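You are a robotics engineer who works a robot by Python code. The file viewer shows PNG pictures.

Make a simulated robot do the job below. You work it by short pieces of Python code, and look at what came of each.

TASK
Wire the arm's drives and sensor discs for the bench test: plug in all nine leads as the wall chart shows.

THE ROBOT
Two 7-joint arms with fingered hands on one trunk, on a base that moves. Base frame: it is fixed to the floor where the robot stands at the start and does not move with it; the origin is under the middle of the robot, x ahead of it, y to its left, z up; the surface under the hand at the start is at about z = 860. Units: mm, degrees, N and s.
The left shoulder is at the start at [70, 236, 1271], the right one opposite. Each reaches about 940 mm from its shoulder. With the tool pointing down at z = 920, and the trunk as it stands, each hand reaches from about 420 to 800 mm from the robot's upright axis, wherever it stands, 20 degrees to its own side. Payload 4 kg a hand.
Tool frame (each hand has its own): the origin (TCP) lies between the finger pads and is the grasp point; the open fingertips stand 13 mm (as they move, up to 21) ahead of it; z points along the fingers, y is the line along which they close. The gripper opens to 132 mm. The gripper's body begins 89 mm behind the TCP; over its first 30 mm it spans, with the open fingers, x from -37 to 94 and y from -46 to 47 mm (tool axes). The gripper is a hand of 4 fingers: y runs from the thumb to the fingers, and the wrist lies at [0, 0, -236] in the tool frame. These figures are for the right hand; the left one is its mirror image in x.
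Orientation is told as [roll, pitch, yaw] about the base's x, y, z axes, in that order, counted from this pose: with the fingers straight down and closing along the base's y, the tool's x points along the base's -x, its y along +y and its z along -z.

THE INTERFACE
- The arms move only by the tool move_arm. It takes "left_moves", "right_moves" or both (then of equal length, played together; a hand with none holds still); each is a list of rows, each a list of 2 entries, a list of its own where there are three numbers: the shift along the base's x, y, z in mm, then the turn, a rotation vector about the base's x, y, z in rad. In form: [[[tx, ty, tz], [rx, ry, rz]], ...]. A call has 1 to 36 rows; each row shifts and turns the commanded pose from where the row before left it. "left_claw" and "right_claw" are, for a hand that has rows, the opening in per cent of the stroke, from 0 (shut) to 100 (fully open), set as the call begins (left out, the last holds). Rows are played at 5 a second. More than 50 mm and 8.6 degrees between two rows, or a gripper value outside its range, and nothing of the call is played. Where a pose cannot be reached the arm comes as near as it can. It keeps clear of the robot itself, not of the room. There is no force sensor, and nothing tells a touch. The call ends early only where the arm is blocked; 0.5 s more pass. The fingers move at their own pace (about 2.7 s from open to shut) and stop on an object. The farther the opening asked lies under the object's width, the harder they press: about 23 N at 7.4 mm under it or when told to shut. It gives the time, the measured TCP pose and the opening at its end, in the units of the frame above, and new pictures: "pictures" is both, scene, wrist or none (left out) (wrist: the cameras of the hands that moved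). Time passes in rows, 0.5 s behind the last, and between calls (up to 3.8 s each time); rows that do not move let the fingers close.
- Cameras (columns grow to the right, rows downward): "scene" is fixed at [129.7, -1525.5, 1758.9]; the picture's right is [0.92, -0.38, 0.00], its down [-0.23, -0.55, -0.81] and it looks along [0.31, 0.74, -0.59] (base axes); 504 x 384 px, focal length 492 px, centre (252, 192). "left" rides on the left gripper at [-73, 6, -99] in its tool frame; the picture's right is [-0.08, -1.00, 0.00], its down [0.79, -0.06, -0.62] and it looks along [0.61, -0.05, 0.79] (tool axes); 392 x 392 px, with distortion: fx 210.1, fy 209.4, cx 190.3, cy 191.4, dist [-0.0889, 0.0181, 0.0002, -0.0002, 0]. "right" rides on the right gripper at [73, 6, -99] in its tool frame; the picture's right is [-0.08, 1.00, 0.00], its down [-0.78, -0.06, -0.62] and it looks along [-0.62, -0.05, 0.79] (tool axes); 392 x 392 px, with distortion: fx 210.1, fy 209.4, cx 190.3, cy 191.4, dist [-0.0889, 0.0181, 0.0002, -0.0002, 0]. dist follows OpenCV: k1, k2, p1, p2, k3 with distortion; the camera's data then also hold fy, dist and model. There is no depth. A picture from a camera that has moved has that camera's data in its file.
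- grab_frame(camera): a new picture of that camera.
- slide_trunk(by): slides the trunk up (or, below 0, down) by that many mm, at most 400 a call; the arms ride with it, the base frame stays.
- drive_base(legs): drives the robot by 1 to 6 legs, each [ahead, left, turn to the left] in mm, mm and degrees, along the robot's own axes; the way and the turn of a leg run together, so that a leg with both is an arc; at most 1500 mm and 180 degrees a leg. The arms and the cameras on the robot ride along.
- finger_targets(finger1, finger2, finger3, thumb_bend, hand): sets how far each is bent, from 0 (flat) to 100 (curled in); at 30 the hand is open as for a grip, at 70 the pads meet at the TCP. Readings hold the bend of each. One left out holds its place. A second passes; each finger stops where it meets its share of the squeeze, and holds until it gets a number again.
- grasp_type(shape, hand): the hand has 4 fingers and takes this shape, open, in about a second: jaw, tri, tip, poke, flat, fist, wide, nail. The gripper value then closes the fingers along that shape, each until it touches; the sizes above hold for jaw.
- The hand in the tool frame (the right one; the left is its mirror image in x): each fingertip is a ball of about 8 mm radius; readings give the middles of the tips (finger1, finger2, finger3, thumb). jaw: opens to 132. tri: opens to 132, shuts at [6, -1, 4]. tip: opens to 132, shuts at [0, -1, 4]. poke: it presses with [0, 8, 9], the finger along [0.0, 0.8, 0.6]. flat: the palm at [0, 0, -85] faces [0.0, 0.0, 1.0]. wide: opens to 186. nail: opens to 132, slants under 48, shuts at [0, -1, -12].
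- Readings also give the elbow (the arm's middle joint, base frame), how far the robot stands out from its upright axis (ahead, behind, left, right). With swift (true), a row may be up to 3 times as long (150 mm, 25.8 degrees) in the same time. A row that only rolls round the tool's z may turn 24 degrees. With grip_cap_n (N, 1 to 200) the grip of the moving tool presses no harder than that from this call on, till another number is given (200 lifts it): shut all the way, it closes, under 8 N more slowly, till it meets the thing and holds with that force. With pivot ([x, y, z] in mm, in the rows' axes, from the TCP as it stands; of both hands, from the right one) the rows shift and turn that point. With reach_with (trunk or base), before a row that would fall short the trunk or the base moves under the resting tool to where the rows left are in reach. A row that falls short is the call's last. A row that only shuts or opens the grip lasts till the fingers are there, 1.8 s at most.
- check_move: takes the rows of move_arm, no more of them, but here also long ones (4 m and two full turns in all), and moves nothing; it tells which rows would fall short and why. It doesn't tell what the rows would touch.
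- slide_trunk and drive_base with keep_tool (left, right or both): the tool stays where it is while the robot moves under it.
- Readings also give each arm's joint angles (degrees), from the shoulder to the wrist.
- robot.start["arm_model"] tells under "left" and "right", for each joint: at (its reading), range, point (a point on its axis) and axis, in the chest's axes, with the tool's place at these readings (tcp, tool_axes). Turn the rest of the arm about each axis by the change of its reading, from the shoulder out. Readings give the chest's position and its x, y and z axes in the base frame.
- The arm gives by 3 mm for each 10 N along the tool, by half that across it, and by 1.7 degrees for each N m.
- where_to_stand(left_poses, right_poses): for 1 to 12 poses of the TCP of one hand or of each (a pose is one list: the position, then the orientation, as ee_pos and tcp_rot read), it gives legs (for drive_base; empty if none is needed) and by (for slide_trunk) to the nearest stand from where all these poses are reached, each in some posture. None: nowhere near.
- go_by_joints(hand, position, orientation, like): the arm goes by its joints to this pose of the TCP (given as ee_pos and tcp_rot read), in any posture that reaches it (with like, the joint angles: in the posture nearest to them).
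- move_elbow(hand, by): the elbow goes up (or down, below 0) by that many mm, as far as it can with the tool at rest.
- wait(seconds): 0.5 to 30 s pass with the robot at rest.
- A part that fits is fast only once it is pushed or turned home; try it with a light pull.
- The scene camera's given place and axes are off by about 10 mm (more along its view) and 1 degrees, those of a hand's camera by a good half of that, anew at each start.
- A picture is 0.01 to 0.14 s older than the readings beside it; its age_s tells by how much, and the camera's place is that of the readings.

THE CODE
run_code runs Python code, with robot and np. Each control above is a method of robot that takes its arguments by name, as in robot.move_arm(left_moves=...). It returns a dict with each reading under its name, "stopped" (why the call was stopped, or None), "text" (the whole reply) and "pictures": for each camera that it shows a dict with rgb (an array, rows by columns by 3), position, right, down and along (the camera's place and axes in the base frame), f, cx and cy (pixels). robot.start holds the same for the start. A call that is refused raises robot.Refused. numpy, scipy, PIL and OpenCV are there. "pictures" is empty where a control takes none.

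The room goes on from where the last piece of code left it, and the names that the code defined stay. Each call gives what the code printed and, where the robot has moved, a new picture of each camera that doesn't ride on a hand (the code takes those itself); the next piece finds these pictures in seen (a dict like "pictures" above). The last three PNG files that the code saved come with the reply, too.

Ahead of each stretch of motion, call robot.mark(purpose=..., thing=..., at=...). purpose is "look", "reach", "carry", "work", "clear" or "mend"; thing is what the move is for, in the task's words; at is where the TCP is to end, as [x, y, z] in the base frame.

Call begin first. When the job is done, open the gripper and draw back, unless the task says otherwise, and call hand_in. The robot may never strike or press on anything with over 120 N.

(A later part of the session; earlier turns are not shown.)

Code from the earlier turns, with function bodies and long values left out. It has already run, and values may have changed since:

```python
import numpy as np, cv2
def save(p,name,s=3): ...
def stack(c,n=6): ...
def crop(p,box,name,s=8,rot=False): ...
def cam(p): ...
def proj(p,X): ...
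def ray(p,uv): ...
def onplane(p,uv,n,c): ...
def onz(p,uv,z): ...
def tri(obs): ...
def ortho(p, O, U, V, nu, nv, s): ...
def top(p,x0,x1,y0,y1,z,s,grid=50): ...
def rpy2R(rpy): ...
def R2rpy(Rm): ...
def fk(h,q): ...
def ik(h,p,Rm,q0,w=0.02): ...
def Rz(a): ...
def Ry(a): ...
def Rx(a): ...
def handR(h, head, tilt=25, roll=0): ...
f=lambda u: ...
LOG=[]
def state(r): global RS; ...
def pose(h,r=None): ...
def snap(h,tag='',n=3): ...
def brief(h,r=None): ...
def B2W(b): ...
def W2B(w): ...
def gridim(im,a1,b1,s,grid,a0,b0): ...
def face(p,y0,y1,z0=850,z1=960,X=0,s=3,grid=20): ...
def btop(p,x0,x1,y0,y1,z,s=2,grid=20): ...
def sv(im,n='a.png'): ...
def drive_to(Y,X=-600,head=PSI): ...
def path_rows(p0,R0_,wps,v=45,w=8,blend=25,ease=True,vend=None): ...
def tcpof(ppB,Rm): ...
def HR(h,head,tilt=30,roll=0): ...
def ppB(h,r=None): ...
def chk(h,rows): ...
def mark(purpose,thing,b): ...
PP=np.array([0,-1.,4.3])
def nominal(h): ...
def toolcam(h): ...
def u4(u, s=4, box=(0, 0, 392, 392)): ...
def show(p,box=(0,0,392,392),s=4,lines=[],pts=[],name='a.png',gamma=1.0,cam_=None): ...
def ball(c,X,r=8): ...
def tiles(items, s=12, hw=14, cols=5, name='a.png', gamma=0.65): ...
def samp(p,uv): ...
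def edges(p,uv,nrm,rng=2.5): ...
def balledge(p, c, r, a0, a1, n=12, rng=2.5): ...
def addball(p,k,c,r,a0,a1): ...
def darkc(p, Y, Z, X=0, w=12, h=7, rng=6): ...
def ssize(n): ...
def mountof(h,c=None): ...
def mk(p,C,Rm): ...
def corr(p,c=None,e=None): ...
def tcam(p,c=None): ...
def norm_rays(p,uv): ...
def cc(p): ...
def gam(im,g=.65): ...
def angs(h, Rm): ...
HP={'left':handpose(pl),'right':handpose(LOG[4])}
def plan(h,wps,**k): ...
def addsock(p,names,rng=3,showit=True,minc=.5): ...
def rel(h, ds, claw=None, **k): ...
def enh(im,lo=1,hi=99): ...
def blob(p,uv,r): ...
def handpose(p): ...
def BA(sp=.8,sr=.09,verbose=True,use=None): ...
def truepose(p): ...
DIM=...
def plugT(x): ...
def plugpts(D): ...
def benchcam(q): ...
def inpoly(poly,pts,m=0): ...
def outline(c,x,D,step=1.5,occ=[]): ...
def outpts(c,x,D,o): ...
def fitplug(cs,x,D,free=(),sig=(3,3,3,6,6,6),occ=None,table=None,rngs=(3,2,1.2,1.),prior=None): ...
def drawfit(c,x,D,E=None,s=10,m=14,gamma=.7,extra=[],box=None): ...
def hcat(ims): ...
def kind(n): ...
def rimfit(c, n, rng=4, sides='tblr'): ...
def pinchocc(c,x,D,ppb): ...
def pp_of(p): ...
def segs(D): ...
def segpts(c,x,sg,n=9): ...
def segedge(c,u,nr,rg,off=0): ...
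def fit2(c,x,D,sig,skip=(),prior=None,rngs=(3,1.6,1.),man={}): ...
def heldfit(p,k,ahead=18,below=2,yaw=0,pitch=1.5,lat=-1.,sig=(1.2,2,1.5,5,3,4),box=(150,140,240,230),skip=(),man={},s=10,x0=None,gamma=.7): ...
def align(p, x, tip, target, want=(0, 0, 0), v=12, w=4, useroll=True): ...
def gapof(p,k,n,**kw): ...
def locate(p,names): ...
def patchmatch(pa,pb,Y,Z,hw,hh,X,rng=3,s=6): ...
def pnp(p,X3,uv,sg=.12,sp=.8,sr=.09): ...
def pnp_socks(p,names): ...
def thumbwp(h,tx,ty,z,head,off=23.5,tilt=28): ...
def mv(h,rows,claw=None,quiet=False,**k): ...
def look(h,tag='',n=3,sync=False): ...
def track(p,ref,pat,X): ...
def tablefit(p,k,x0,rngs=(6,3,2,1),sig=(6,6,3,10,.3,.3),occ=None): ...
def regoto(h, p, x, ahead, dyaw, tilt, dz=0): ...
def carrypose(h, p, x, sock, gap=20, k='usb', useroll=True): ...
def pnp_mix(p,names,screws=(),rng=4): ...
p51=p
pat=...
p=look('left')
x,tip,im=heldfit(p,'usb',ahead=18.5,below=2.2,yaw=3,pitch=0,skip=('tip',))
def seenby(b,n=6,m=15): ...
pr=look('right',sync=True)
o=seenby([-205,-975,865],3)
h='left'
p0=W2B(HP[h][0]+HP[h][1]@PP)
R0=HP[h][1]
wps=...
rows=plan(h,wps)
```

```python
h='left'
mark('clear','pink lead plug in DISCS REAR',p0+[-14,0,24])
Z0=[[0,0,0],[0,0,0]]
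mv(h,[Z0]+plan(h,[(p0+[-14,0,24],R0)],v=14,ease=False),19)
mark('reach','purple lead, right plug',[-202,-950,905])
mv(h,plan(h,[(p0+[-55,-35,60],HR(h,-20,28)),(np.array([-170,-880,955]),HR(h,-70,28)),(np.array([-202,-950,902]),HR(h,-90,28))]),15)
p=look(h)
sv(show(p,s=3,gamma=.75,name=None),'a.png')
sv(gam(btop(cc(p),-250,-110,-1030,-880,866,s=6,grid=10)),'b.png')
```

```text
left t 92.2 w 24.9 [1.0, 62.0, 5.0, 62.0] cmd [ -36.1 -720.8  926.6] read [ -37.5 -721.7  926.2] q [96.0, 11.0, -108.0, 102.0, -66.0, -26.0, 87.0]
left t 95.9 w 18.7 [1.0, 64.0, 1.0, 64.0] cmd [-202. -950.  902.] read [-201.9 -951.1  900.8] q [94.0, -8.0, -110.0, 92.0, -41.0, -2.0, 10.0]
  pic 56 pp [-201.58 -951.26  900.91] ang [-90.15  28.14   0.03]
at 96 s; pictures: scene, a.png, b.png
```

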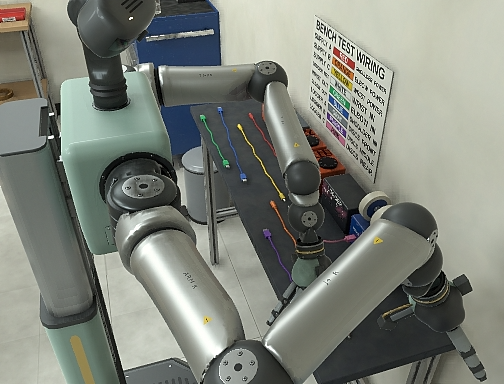

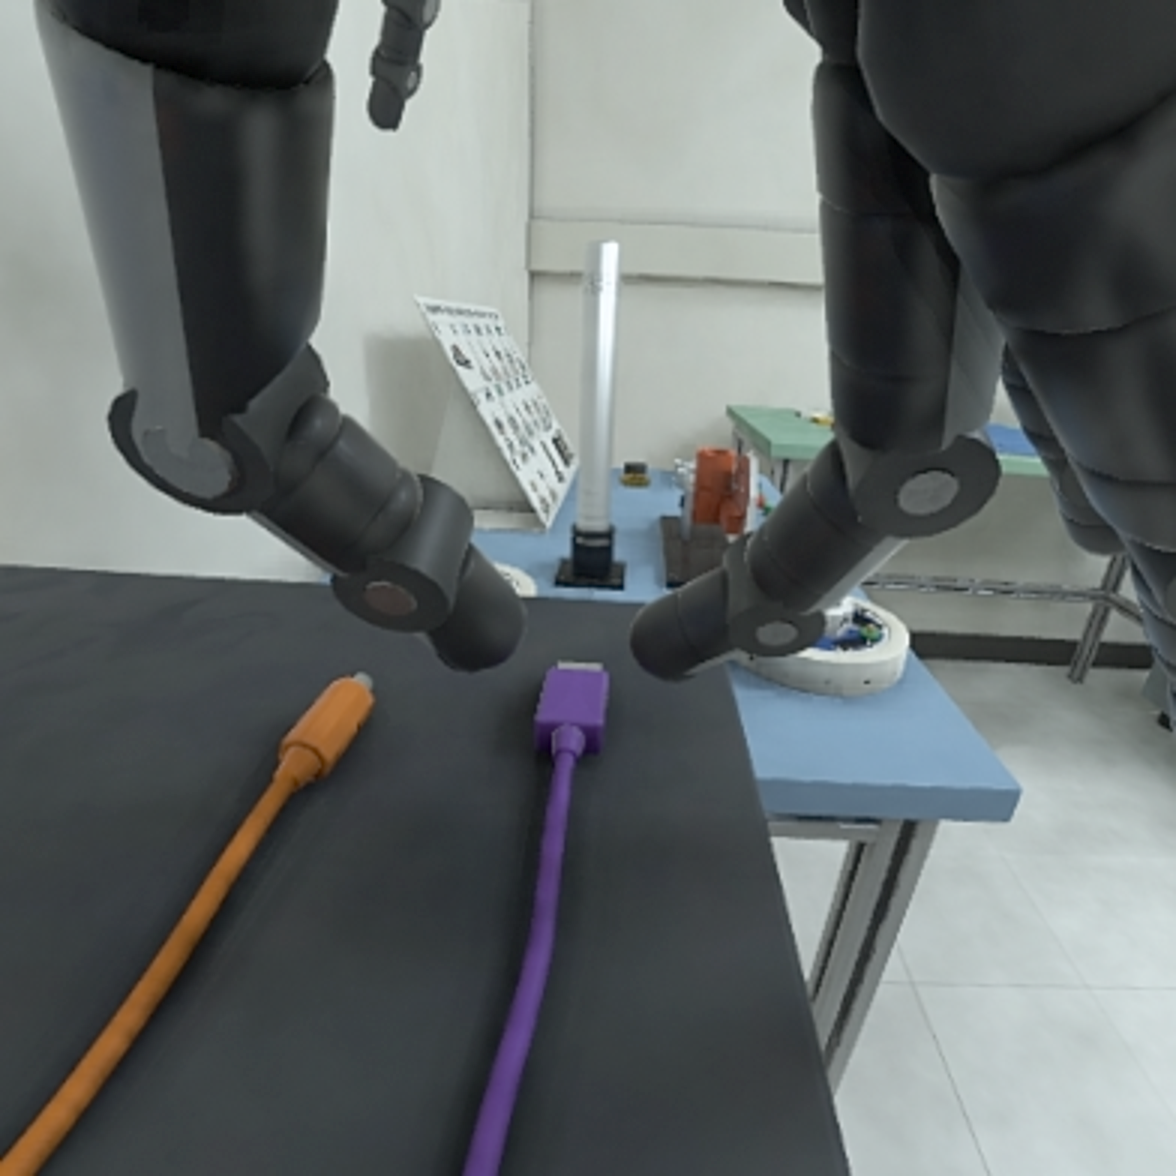

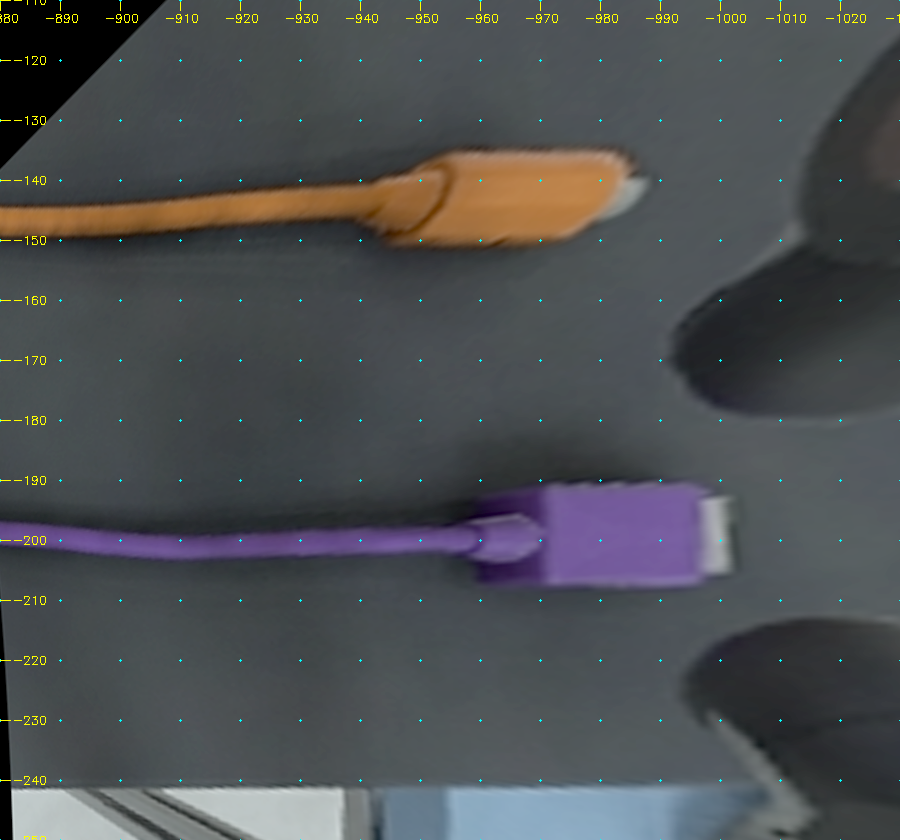

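```python
x,c,E=tablefit(p,'usb',[-199,-992,865.2,-90,0,0])
sv(hcat([drawfit(c,x,DIM['usb'],E),show(p,(255,120,310,175),16,name=None,gamma=.7)]),'a.png')
print(RS['left_fingertips'])
```

```text
lying plug [-199.5  -993.72  865.6   -90.79    0.1     0.01] sd [0.16 0.95 0.56 0.66] | pp in plug frame [-42.4  -2.7  35.4]
[[-22.4, 103.2, -11.2], [0.0, 18.3, 5.4], [24.0, 101.6, -12.0], [-0.2, -19.1, 3.7]]
at 96 s; pictures: a.png
```

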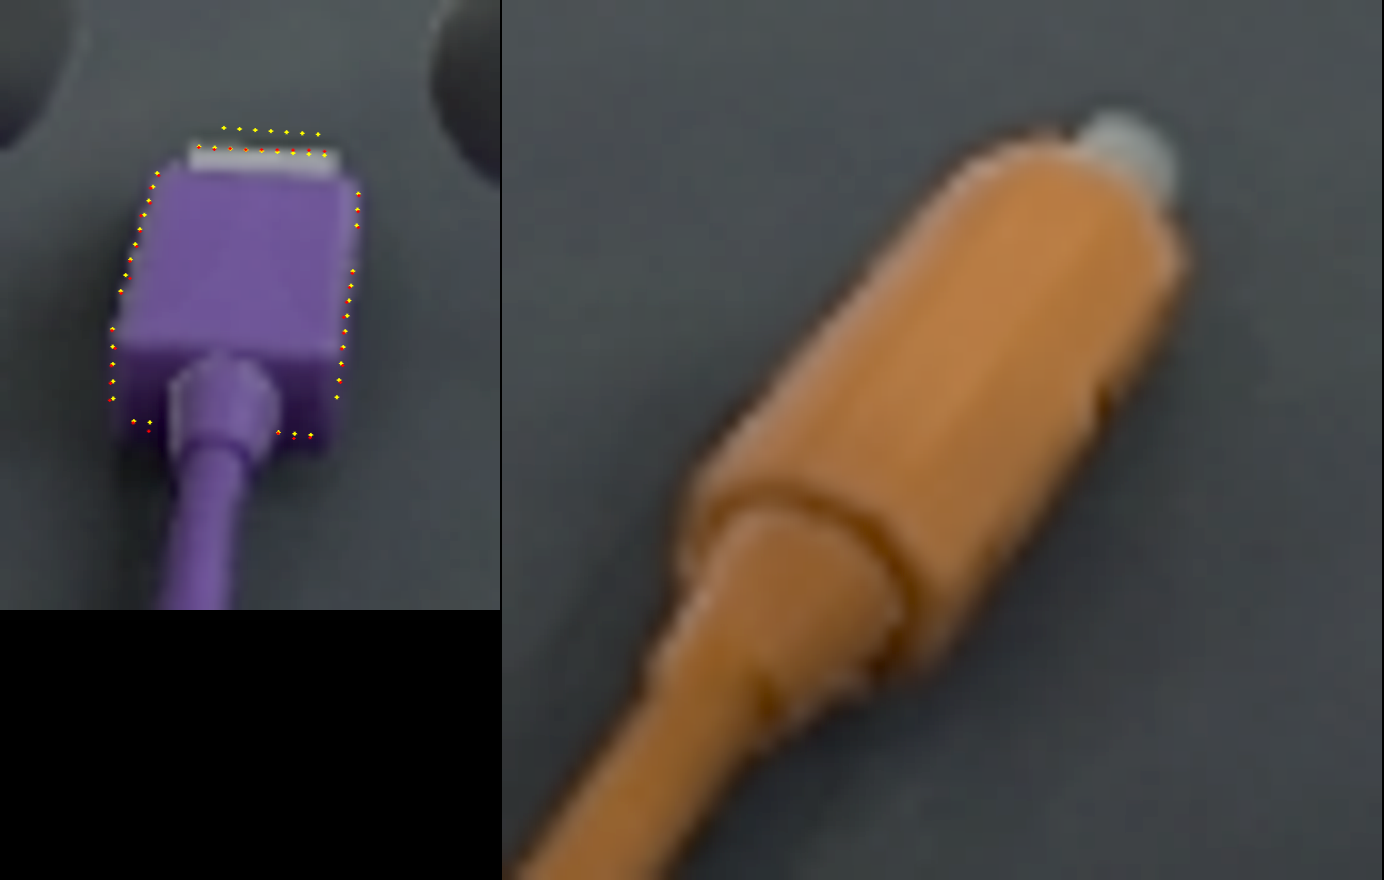

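```python
print(c['position'],c['along'])
sv(np.vstack([gam(btop(cc(p),-215,-185,-1010,-950,869.9,s=14,grid=5)),gam(btop(cc(p),-160,-125,-985,-925,867,s=14,grid=5))]),'a.png')
sv(gam(btop(cc(p),-220,-110,-990,-860,862.6,s=6,grid=10)),'b.png')
```

```text
[-211.53753021 -844.64593964  952.96631303] [ 0.03880324 -0.91799359 -0.39469239]
at 96 s; pictures: a.png, b.png
```

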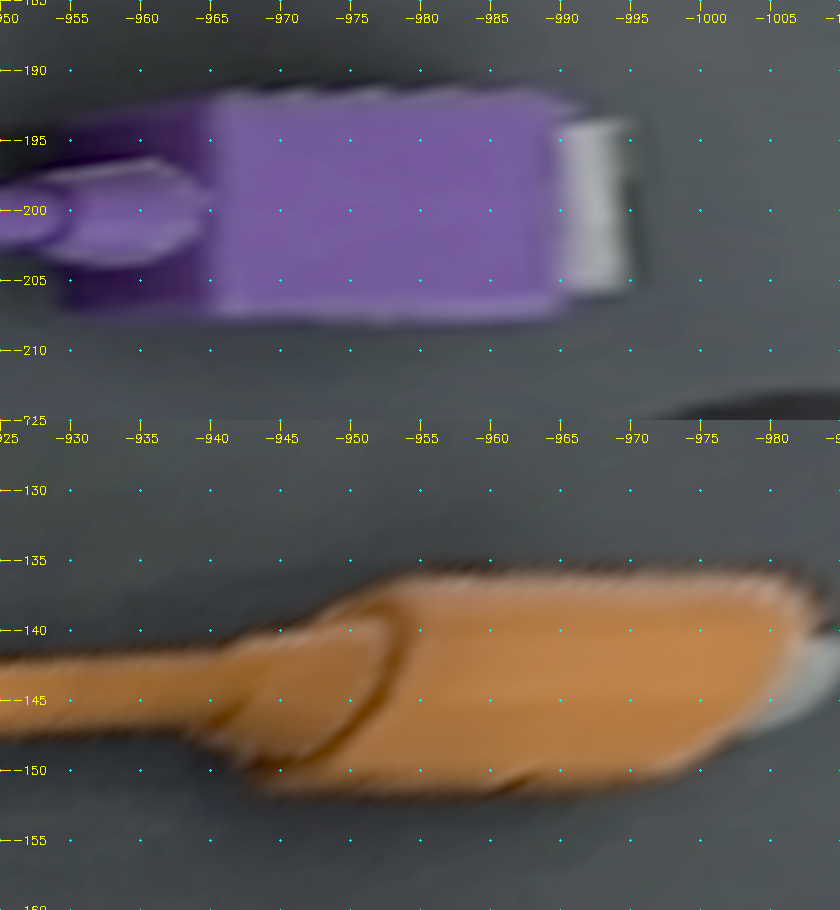

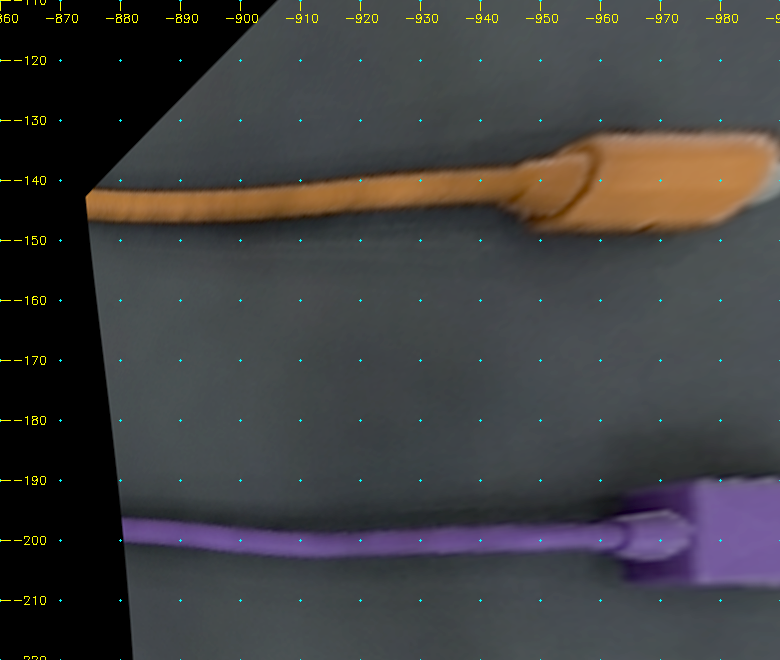

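```python
def cmdpp(h): return W2B(HP[h][0]+HP[h][1]@PP)
def shut(h,n,rows=1): return mv(h,[Z0]*rows,0,grip_cap_n=n)
x=np.array([-199.5,-990.4,865.2,-90.5,0,0])
p0,d,R2=regoto(h,p,x,19.5,-1,28)
g=p0+d; g[2]=870.4
mark('reach','purple lead, right plug',g)
mv(h,plan(h,[(g+[0,0,14],R2),(g,R2)],v=14,blend=6))
shut(h,4)
mark('carry','purple plug, onto the orange cord to get a deeper grip',[-141,-905,876])
rel(h,[(0,0,4),(0,0,5)])
p=look(h)
x,tip,im=heldfit(p,'usb',ahead=19.5,below=5.5,yaw=1,pitch=0,skip=('fr',)); sv(im,'b.png')
sv(show(p,s=2,gamma=.75,name=None),'a.png')
```

```text
regrip shift [  3.4 -19.7   0. ]
left t 97.2 w 18.7 [1.0, 64.0, 1.0, 64.0] cmd [-198.6 -969.7  870.4] read [-199.6 -969.2  871.6] q [90.0, -12.0, -113.0, 86.0, -39.0, -1.0, 6.0]
left t 98.3 w 13.3 [7.0, 67.0, 7.0, 65.0] cmd [-198.6 -969.7  870.4] read [-198.2 -971.6  871.9] q [90.0, -12.0, -113.0, 86.0, -39.0, -1.0, 6.0]
left t 99.2 w 10.8 [12.0, 67.0, 10.0, 66.0] cmd [-198.6 -969.7  879.4] read [-200.2 -969.8  878.4] q [91.0, -12.0, -112.0, 86.0, -40.0, -1.0, 7.0]
  pic 57 pp [-199.37 -970.05  878.22] ang [-91.29  28.07  -0.18]
 plug [-198.91 -989.86  872.38  -89.49   -0.63   -2.31] sd [0.15 0.73 0.34 0.46 0.41 1.12] | from pp [19.8   0.91 -5.84] tip [-198.83 -998.56  872.28]
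   {'sideL': 0.17, 'botL': -0.15, 'topL': -0.11, 'tipL': -0.09, 'sideR': 0.22, 'botR': 0.16, 'topR': -0.09, 'tipR': 0.11}
at 99 s; pictures: scene, b.png, a.png
```

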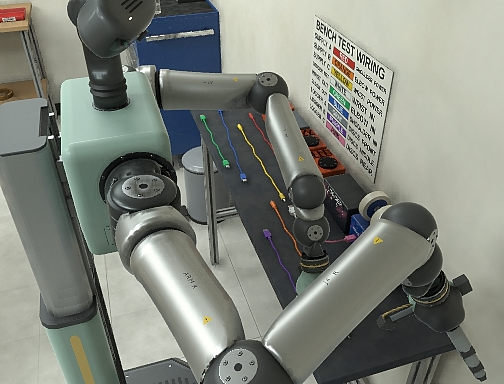

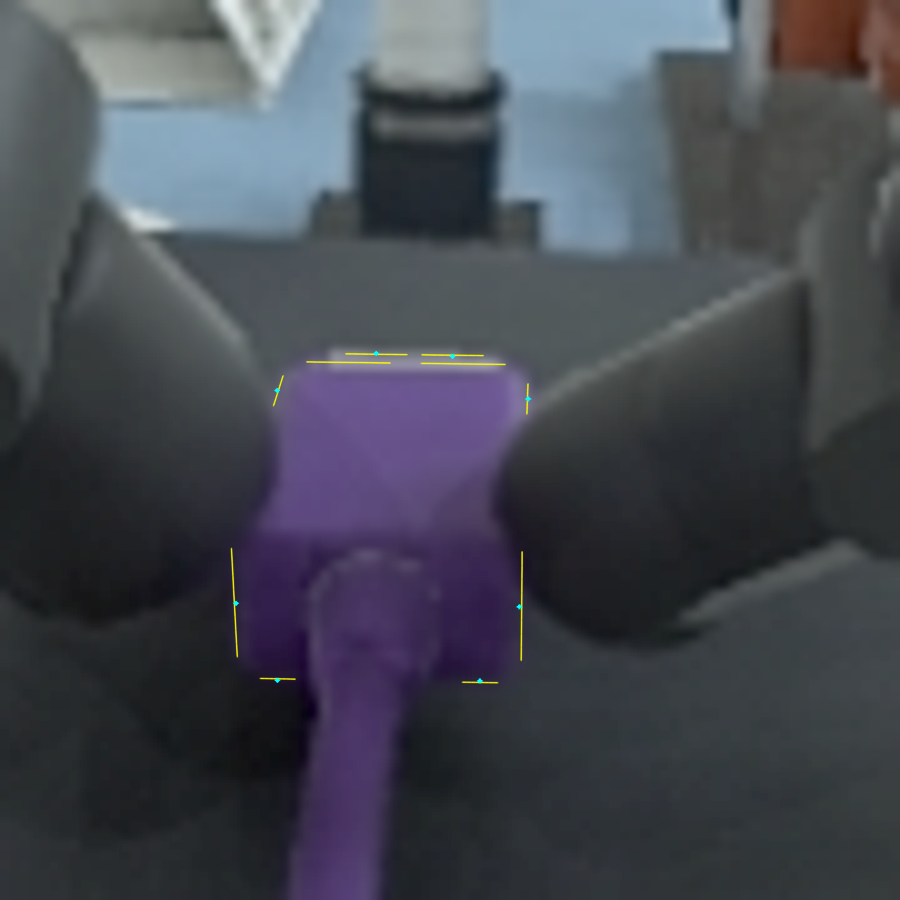

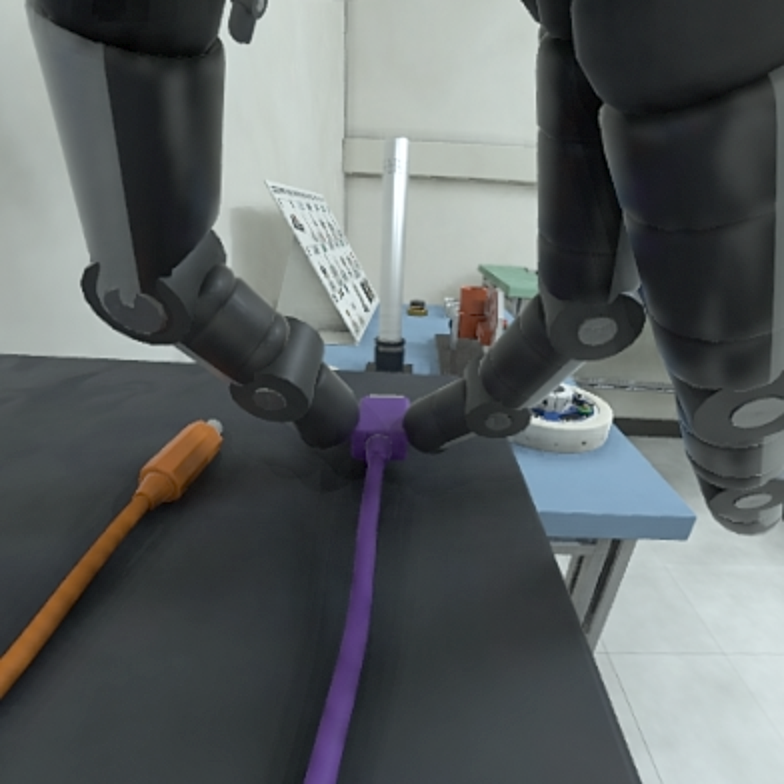

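```python
Rn=HR(h,-88,28)
mv(h,plan(h,[(np.array([-194,-935,880.5]),R2),(np.array([-170,-910,880.5]),Rn),(np.array([-143.8,-905,879]),Rn),(np.array([-143.8,-905,876.2]),Rn)],v=22,blend=8))
p=look(h)
x,tip,im=heldfit(p,'usb',ahead=19.5,below=5.5,yaw=1,pitch=0,skip=('fr',)); sv(im,'b.png')
sv(show(p,s=3,gamma=.75,name=None),'a.png')
```

```text
left t 101.1 w 10.8 [9.0, 67.0, 12.0, 66.0] cmd [-143.8 -905.   876.2] read [-144.7 -904.4  876.9] q [92.0, -2.0, -114.0, 89.0, -38.0, 1.0, 4.0]
  pic 58 pp [-143.68 -904.56  876.42] ang [-87.96  27.95  -0.29]
 plug [-142.12 -923.68  870.77  -85.59   -1.07   -2.6 ] sd [0.16 0.62 0.31 0.38 0.4  1.07] | from pp [19.16  0.88 -5.65] tip [-141.45 -932.35  870.61]
   {'sideL': 0.05, 'botL': -0.13, 'topL': -0.09, 'tipL': -0.19, 'sideR': 0.07, 'botR': 0.18, 'topR': -0.09, 'tipR': 0.21}
at 101 s; pictures: scene, b.png, a.png
```

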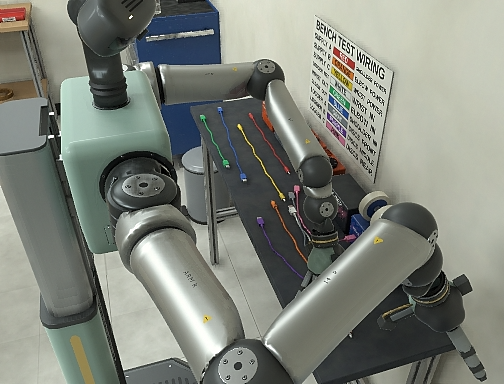

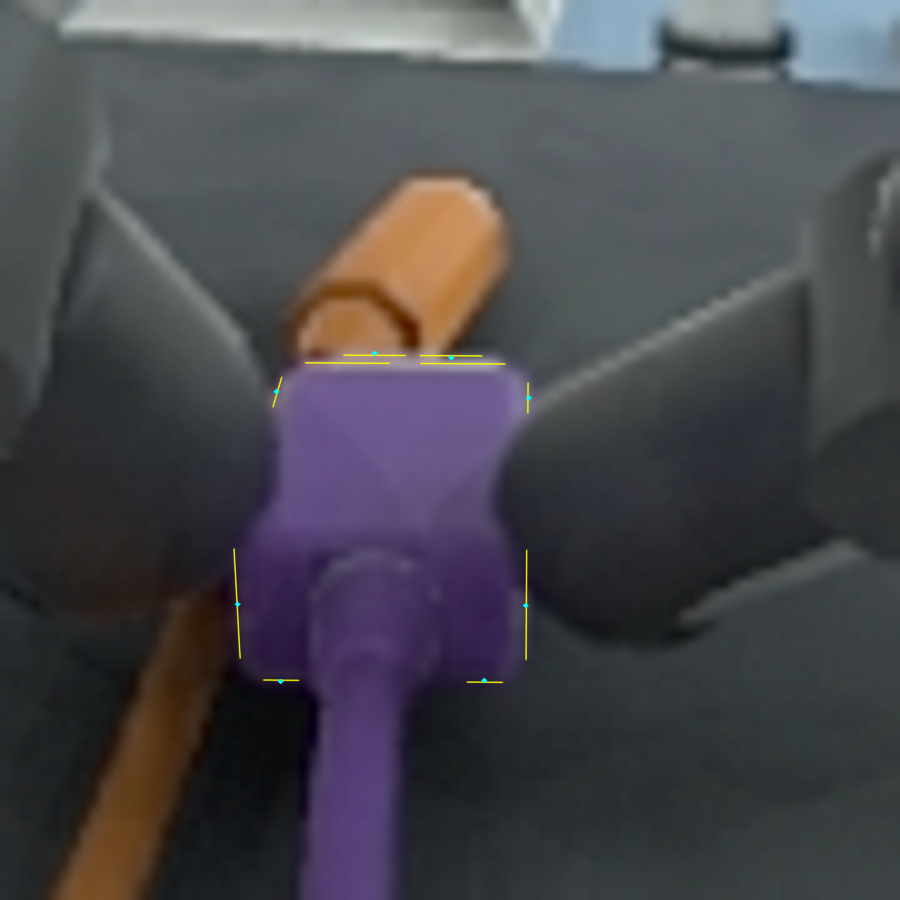

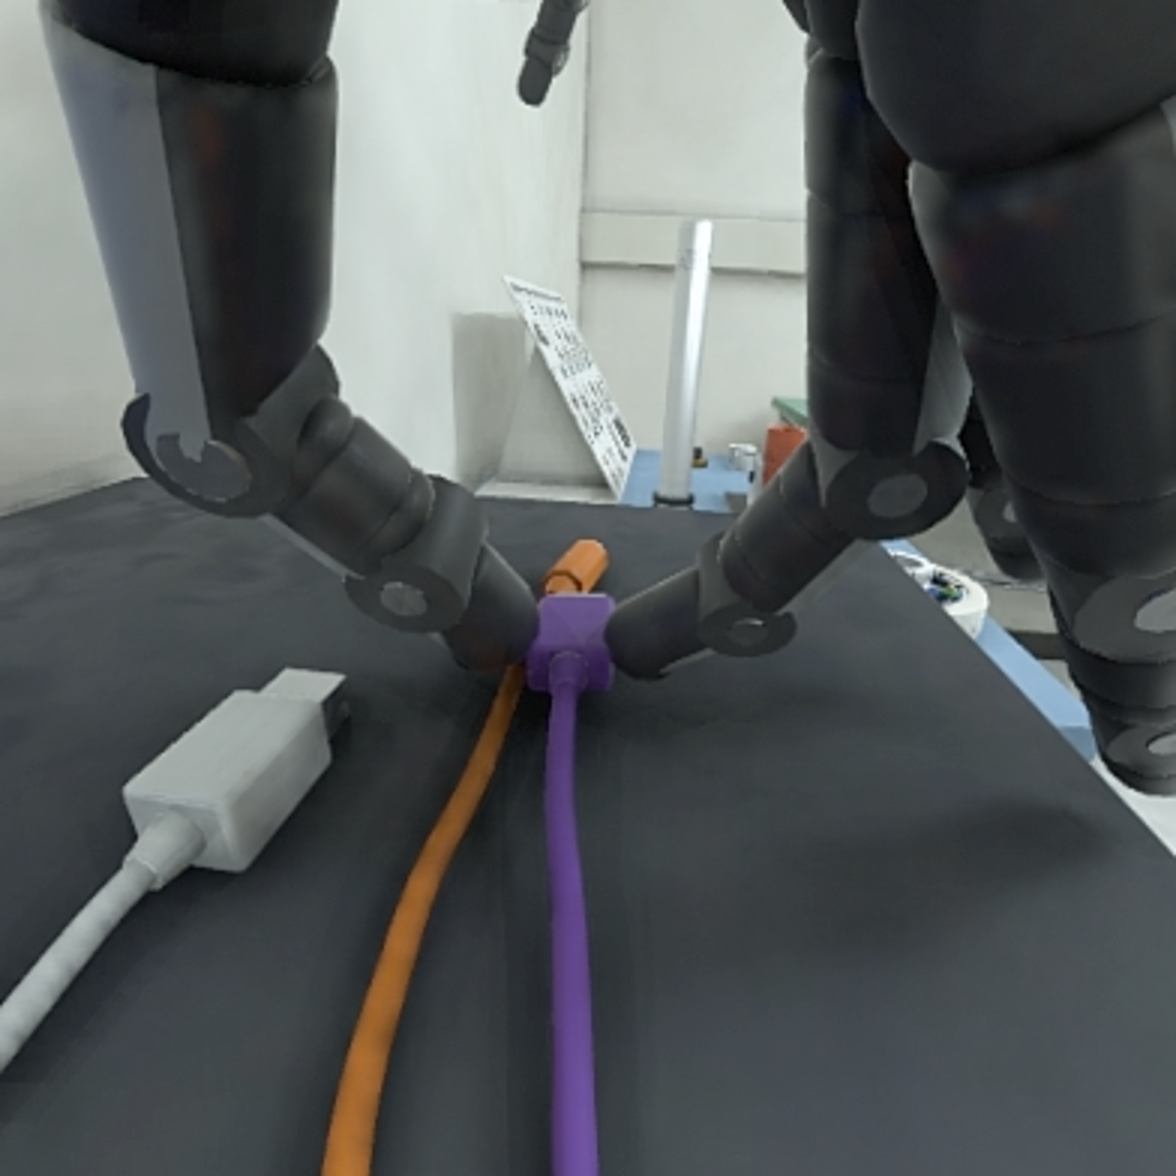

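```python
sv(np.vstack([gam(btop(cc(p),-160,-110,-990,-830,zz,s=8,grid=10)) for zz in (862.6,866.9)]),'a.png')
c=benchcam(cc(p)); print(c['position'])
```

```text
[-157.39575978 -798.56275509  928.87340458]
at 101 s; pictures: a.png
```

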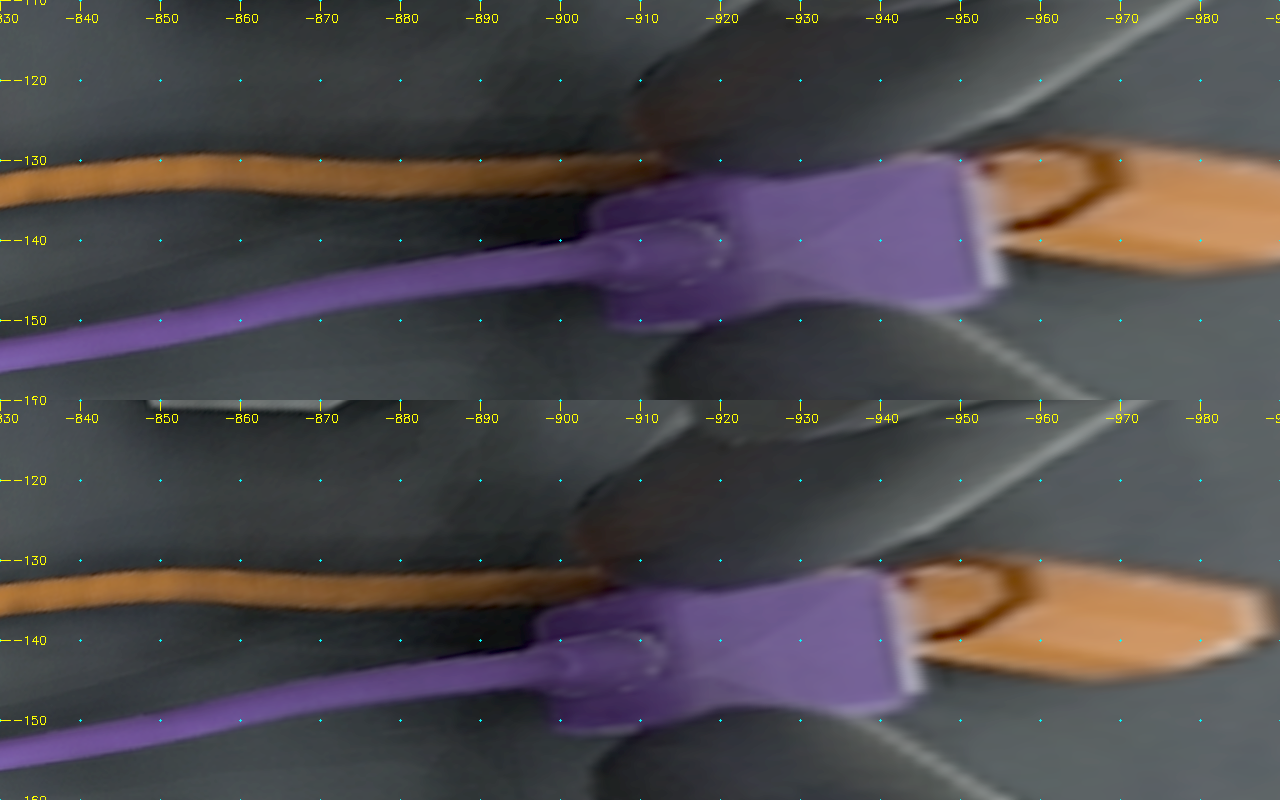

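```python
Rn=HR(h,-91,28)
mv(h,plan(h,[(np.array([-143.8,-901,882.5]),HP[h][1]),(np.array([-133.2,-897,882.5]),Rn),(np.array([-133.2,-897,876.0]),Rn)],v=8,blend=2))
p=look(h)
x,tip,im=heldfit(p,'usb',ahead=19.5,below=5.5,yaw=2,pitch=0,skip=('fr',)); sv(im,'b.png')
sv(gam(btop(cc(p),-160,-110,-990,-830,862.6,s=8,grid=10)),'a.png')
```

```text
left t 102.6 w 10.9 [9.0, 67.0, 12.0, 66.0] cmd [-133.2 -897.   876. ] read [-133.7 -897.6  875.4] q [92.0, -1.0, -115.0, 87.0, -37.0, 4.0, -1.0]
  pic 59 pp [-133.25 -896.85  874.9 ] ang [-90.97  27.89  -0.07]
 plug [-134.97 -905.49  875.01  -90.02   -3.19   -3.07] sd [0.24 1.03 0.48 0.59 0.46 0.88] | from pp [ 8.66 -1.58  0.1 ] tip [-134.97 -914.17  874.52]
   {'sideL': 0.0, 'botL': -0.12, 'topL': -0.32, 'tipL': -0.02, 'sideR': 0.11, 'botR': 0.13, 'topR': -0.46, 'tipR': 0.07}
at 103 s; pictures: scene, b.png, a.png
```

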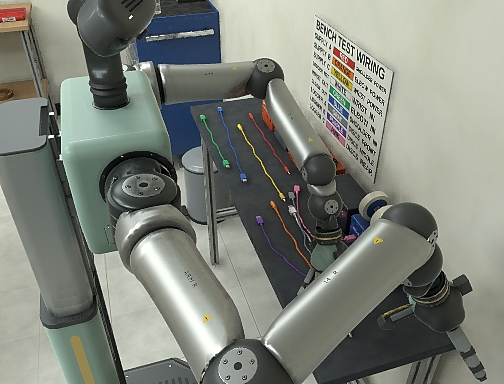

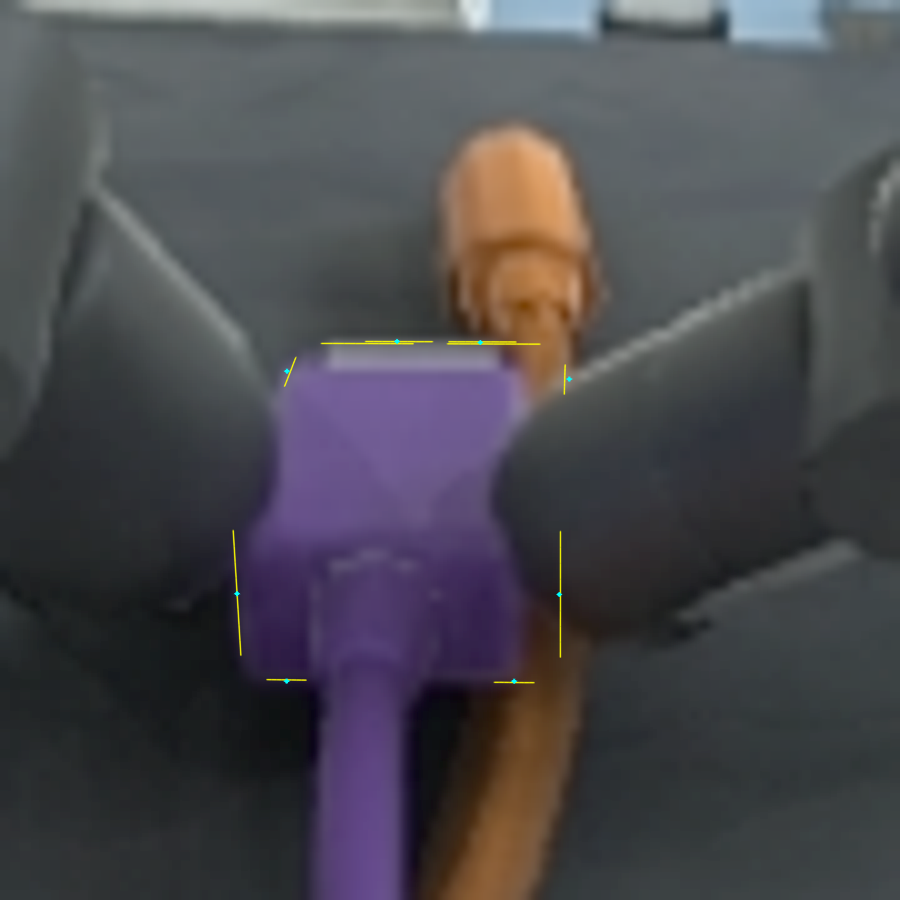

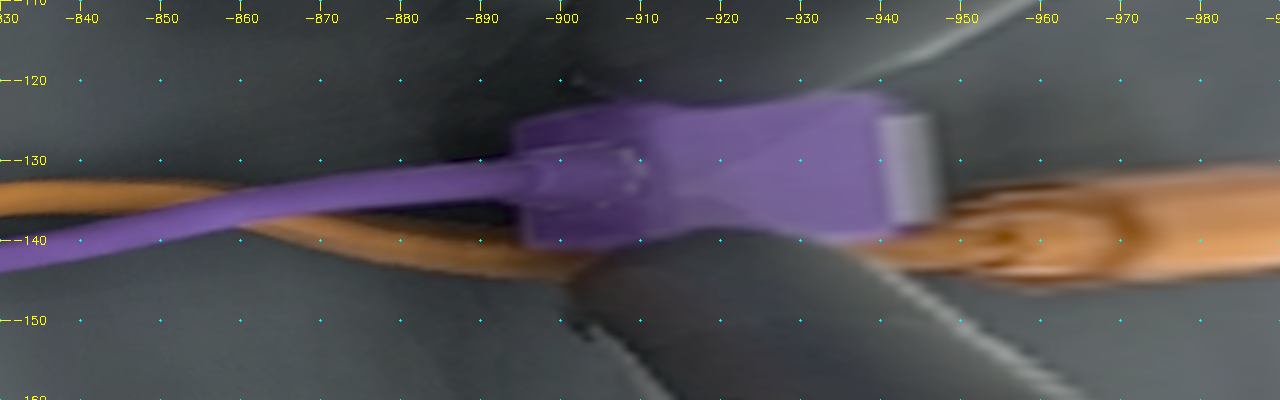

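```python
mv(h,plan(h,[(np.array([-133.2,-897,885]),Rn),(np.array([-143.5,-897,885]),Rn)],v=8,blend=2))
p=look(h)
x,tip,im=heldfit(p,'usb',ahead=19.5,below=5.5,yaw=2,lat=.9,pitch=0,skip=('fr',)); sv(im,'b.png')
sv(gam(btop(cc(p),-165,-115,-990,-830,863.6,s=8,grid=10)),'a.png')
```

```text
left t 104.5 w 10.9 [9.0, 67.0, 12.0, 66.0] cmd [-143.5 -897.   885. ] read [-145.6 -897.5  884.7] q [93.0, -1.0, -114.0, 90.0, -38.0, 3.0, 1.0]
  pic 60 pp [-144.19 -897.47  884.86] ang [-90.97  27.84  -0.08]
 plug [-143.84 -916.72  879.48  -89.29   -0.21   -3.09] sd [0.14 0.69 0.33 0.4  0.36 0.9 ] | from pp [19.25  0.68 -5.38] tip [-143.73 -925.42  879.45]
   {'sideL': -0.2, 'botL': -0.01, 'topL': 0.1, 'tipL': -0.05, 'sideR': -0.11, 'botR': 0.03, 'topR': 0.09, 'tipR': 0.03}
at 104 s; pictures: scene, b.png, a.png
```

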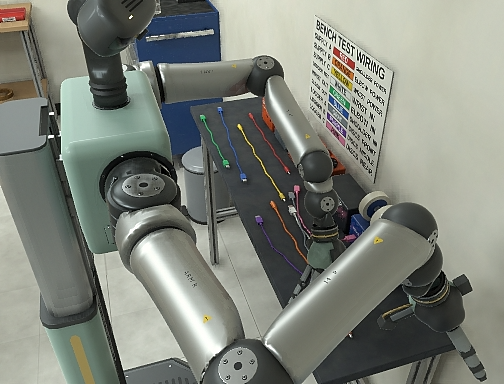

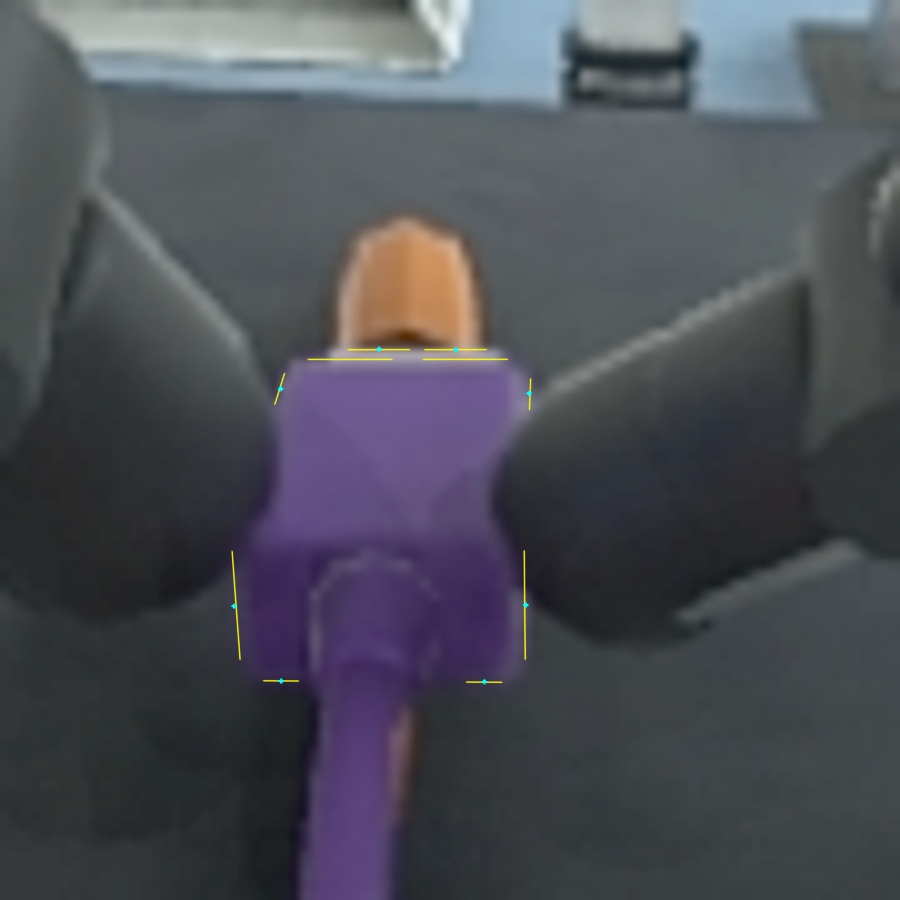

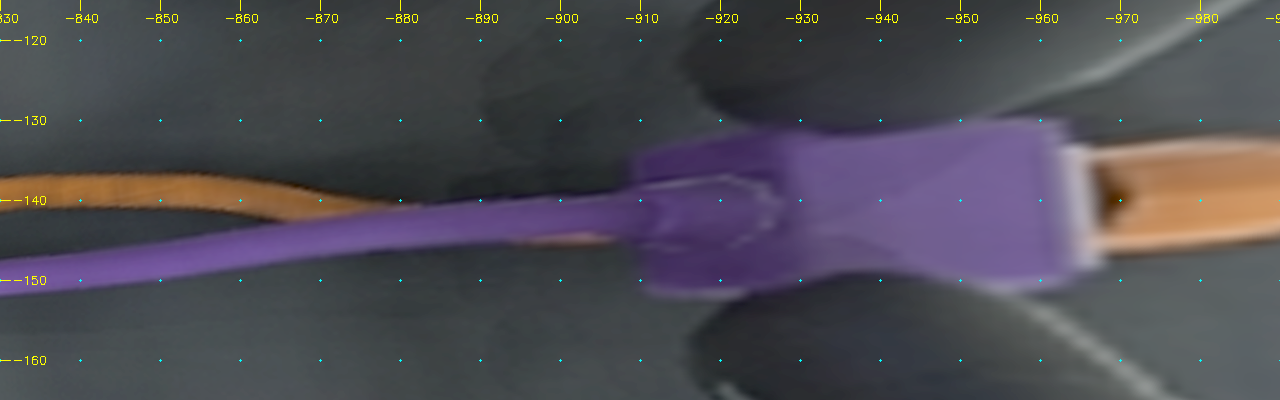

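```python
rel(h,[(.4,0,-5),(0,0,-3.8)])
mark('reach','purple plug, deeper grip',cmdpp(h)-[0,0,5.8])
rel(h,[(0,0,-1),(0,0,-2.4),(0,0,-2.4)],12.8)
p=look(h)
x,tip,im=heldfit(p,'usb',ahead=19.5,below=2,yaw=2,lat=0,pitch=0,skip=('fr',)); sv(im,'b.png')
sv(gam(btop(cc(p),-165,-115,-990,-830,874,s=8,grid=10)),'a.png')
```

```text
left t 105.3 w 10.9 [9.0, 67.0, 12.0, 66.0] cmd [-143.1 -897.   876.2] read [-143.6 -897.8  875.9] q [92.0, -1.0, -114.0, 89.0, -38.0, 3.0, 0.0]
left t 106.4 w 15.8 [9.0, 65.0, 13.0, 64.0] cmd [-143.1 -897.   870.4] read [-143.6 -897.9  872.7] q [92.0, -1.0, -115.0, 89.0, -37.0, 2.0, -0.0]
  pic 61 pp [-142.18 -897.61  871.9 ] ang [-91.04  27.93  -0.05]
 plug [-143.85 -914.8   871.16  -93.8     3.93   -4.78] sd [0.28 0.84 0.38 0.68 0.51 1.27] | from pp [17.22 -1.36 -0.74] tip [-144.42 -923.46  871.76]
   {'sideL': 0.04, 'botL': -0.23, 'topL': -0.44, 'tipL': -0.05, 'sideR': 0.09, 'botR': 0.17, 'topR': -0.36, 'tipR': 0.01}
at 107 s; pictures: scene, b.png, a.png
```

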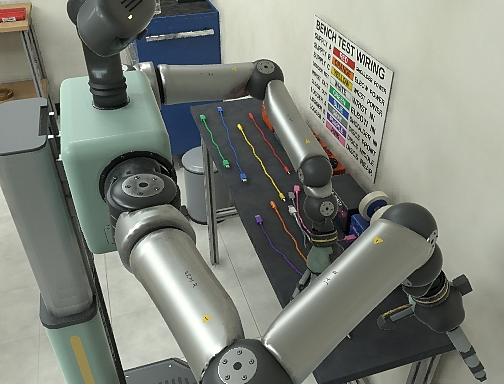

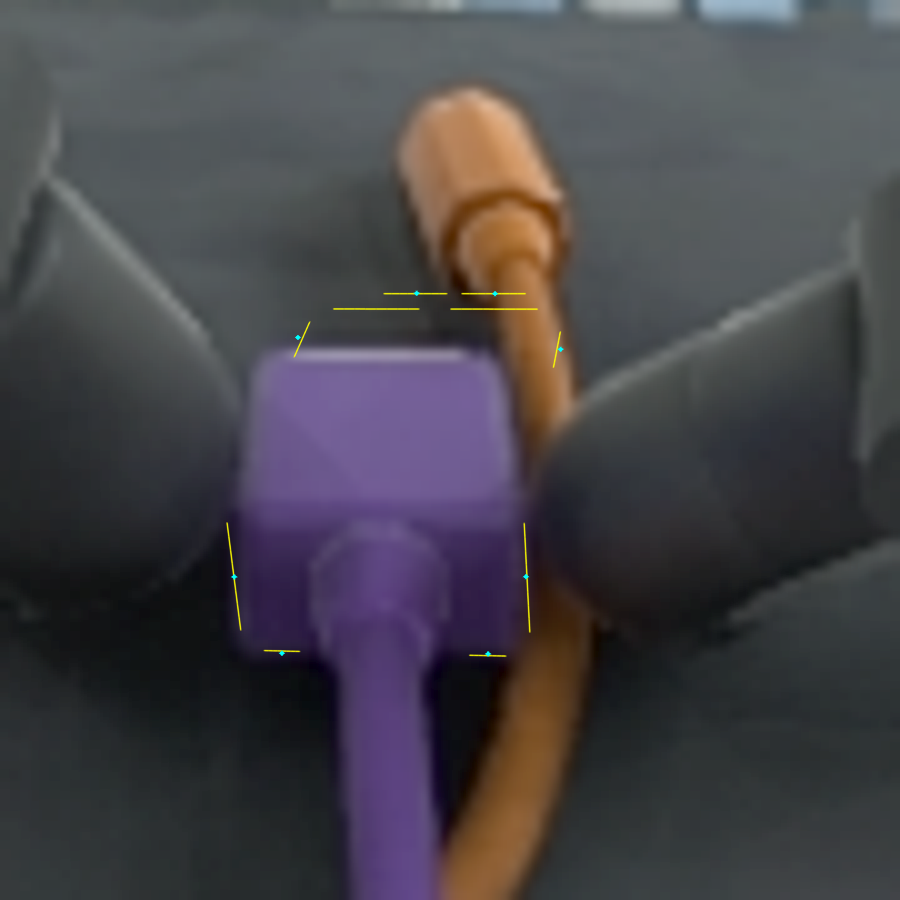

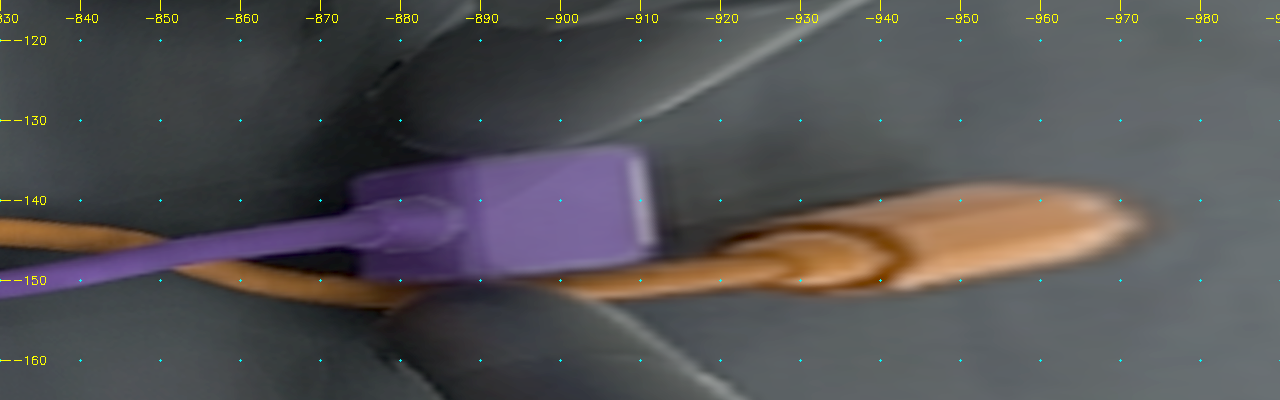

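```python
x,tip,im=heldfit(p,'usb',ahead=19.5,below=5,yaw=5,lat=1.5,pitch=-6,skip=('fr',)); sv(im,'b.png')
sv(show(p,(120,110,270,260),7,gamma=.55,name=None),'a.png'); print(RS['left_fingertips'])
```

```text
plug [-139.52 -918.    866.38  -84.07   -3.22   -0.4 ] sd [0.12 0.63 0.3  0.34 0.31 0.84] | from pp [20.34  3.03 -5.52] tip [-138.62 -926.64  865.89]
   {'sideL': 0.05, 'botL': -0.01, 'topL': 0.04, 'tipL': -0.01, 'sideR': 0.05, 'botR': 0.0, 'topR': 0.05, 'tipR': -0.01}
[[-23.3, 93.1, -5.2], [0.1, 15.3, 5.8], [23.6, 90.0, -2.4], [0.1, -18.4, 2.3]]
at 107 s; pictures: b.png, a.png
```

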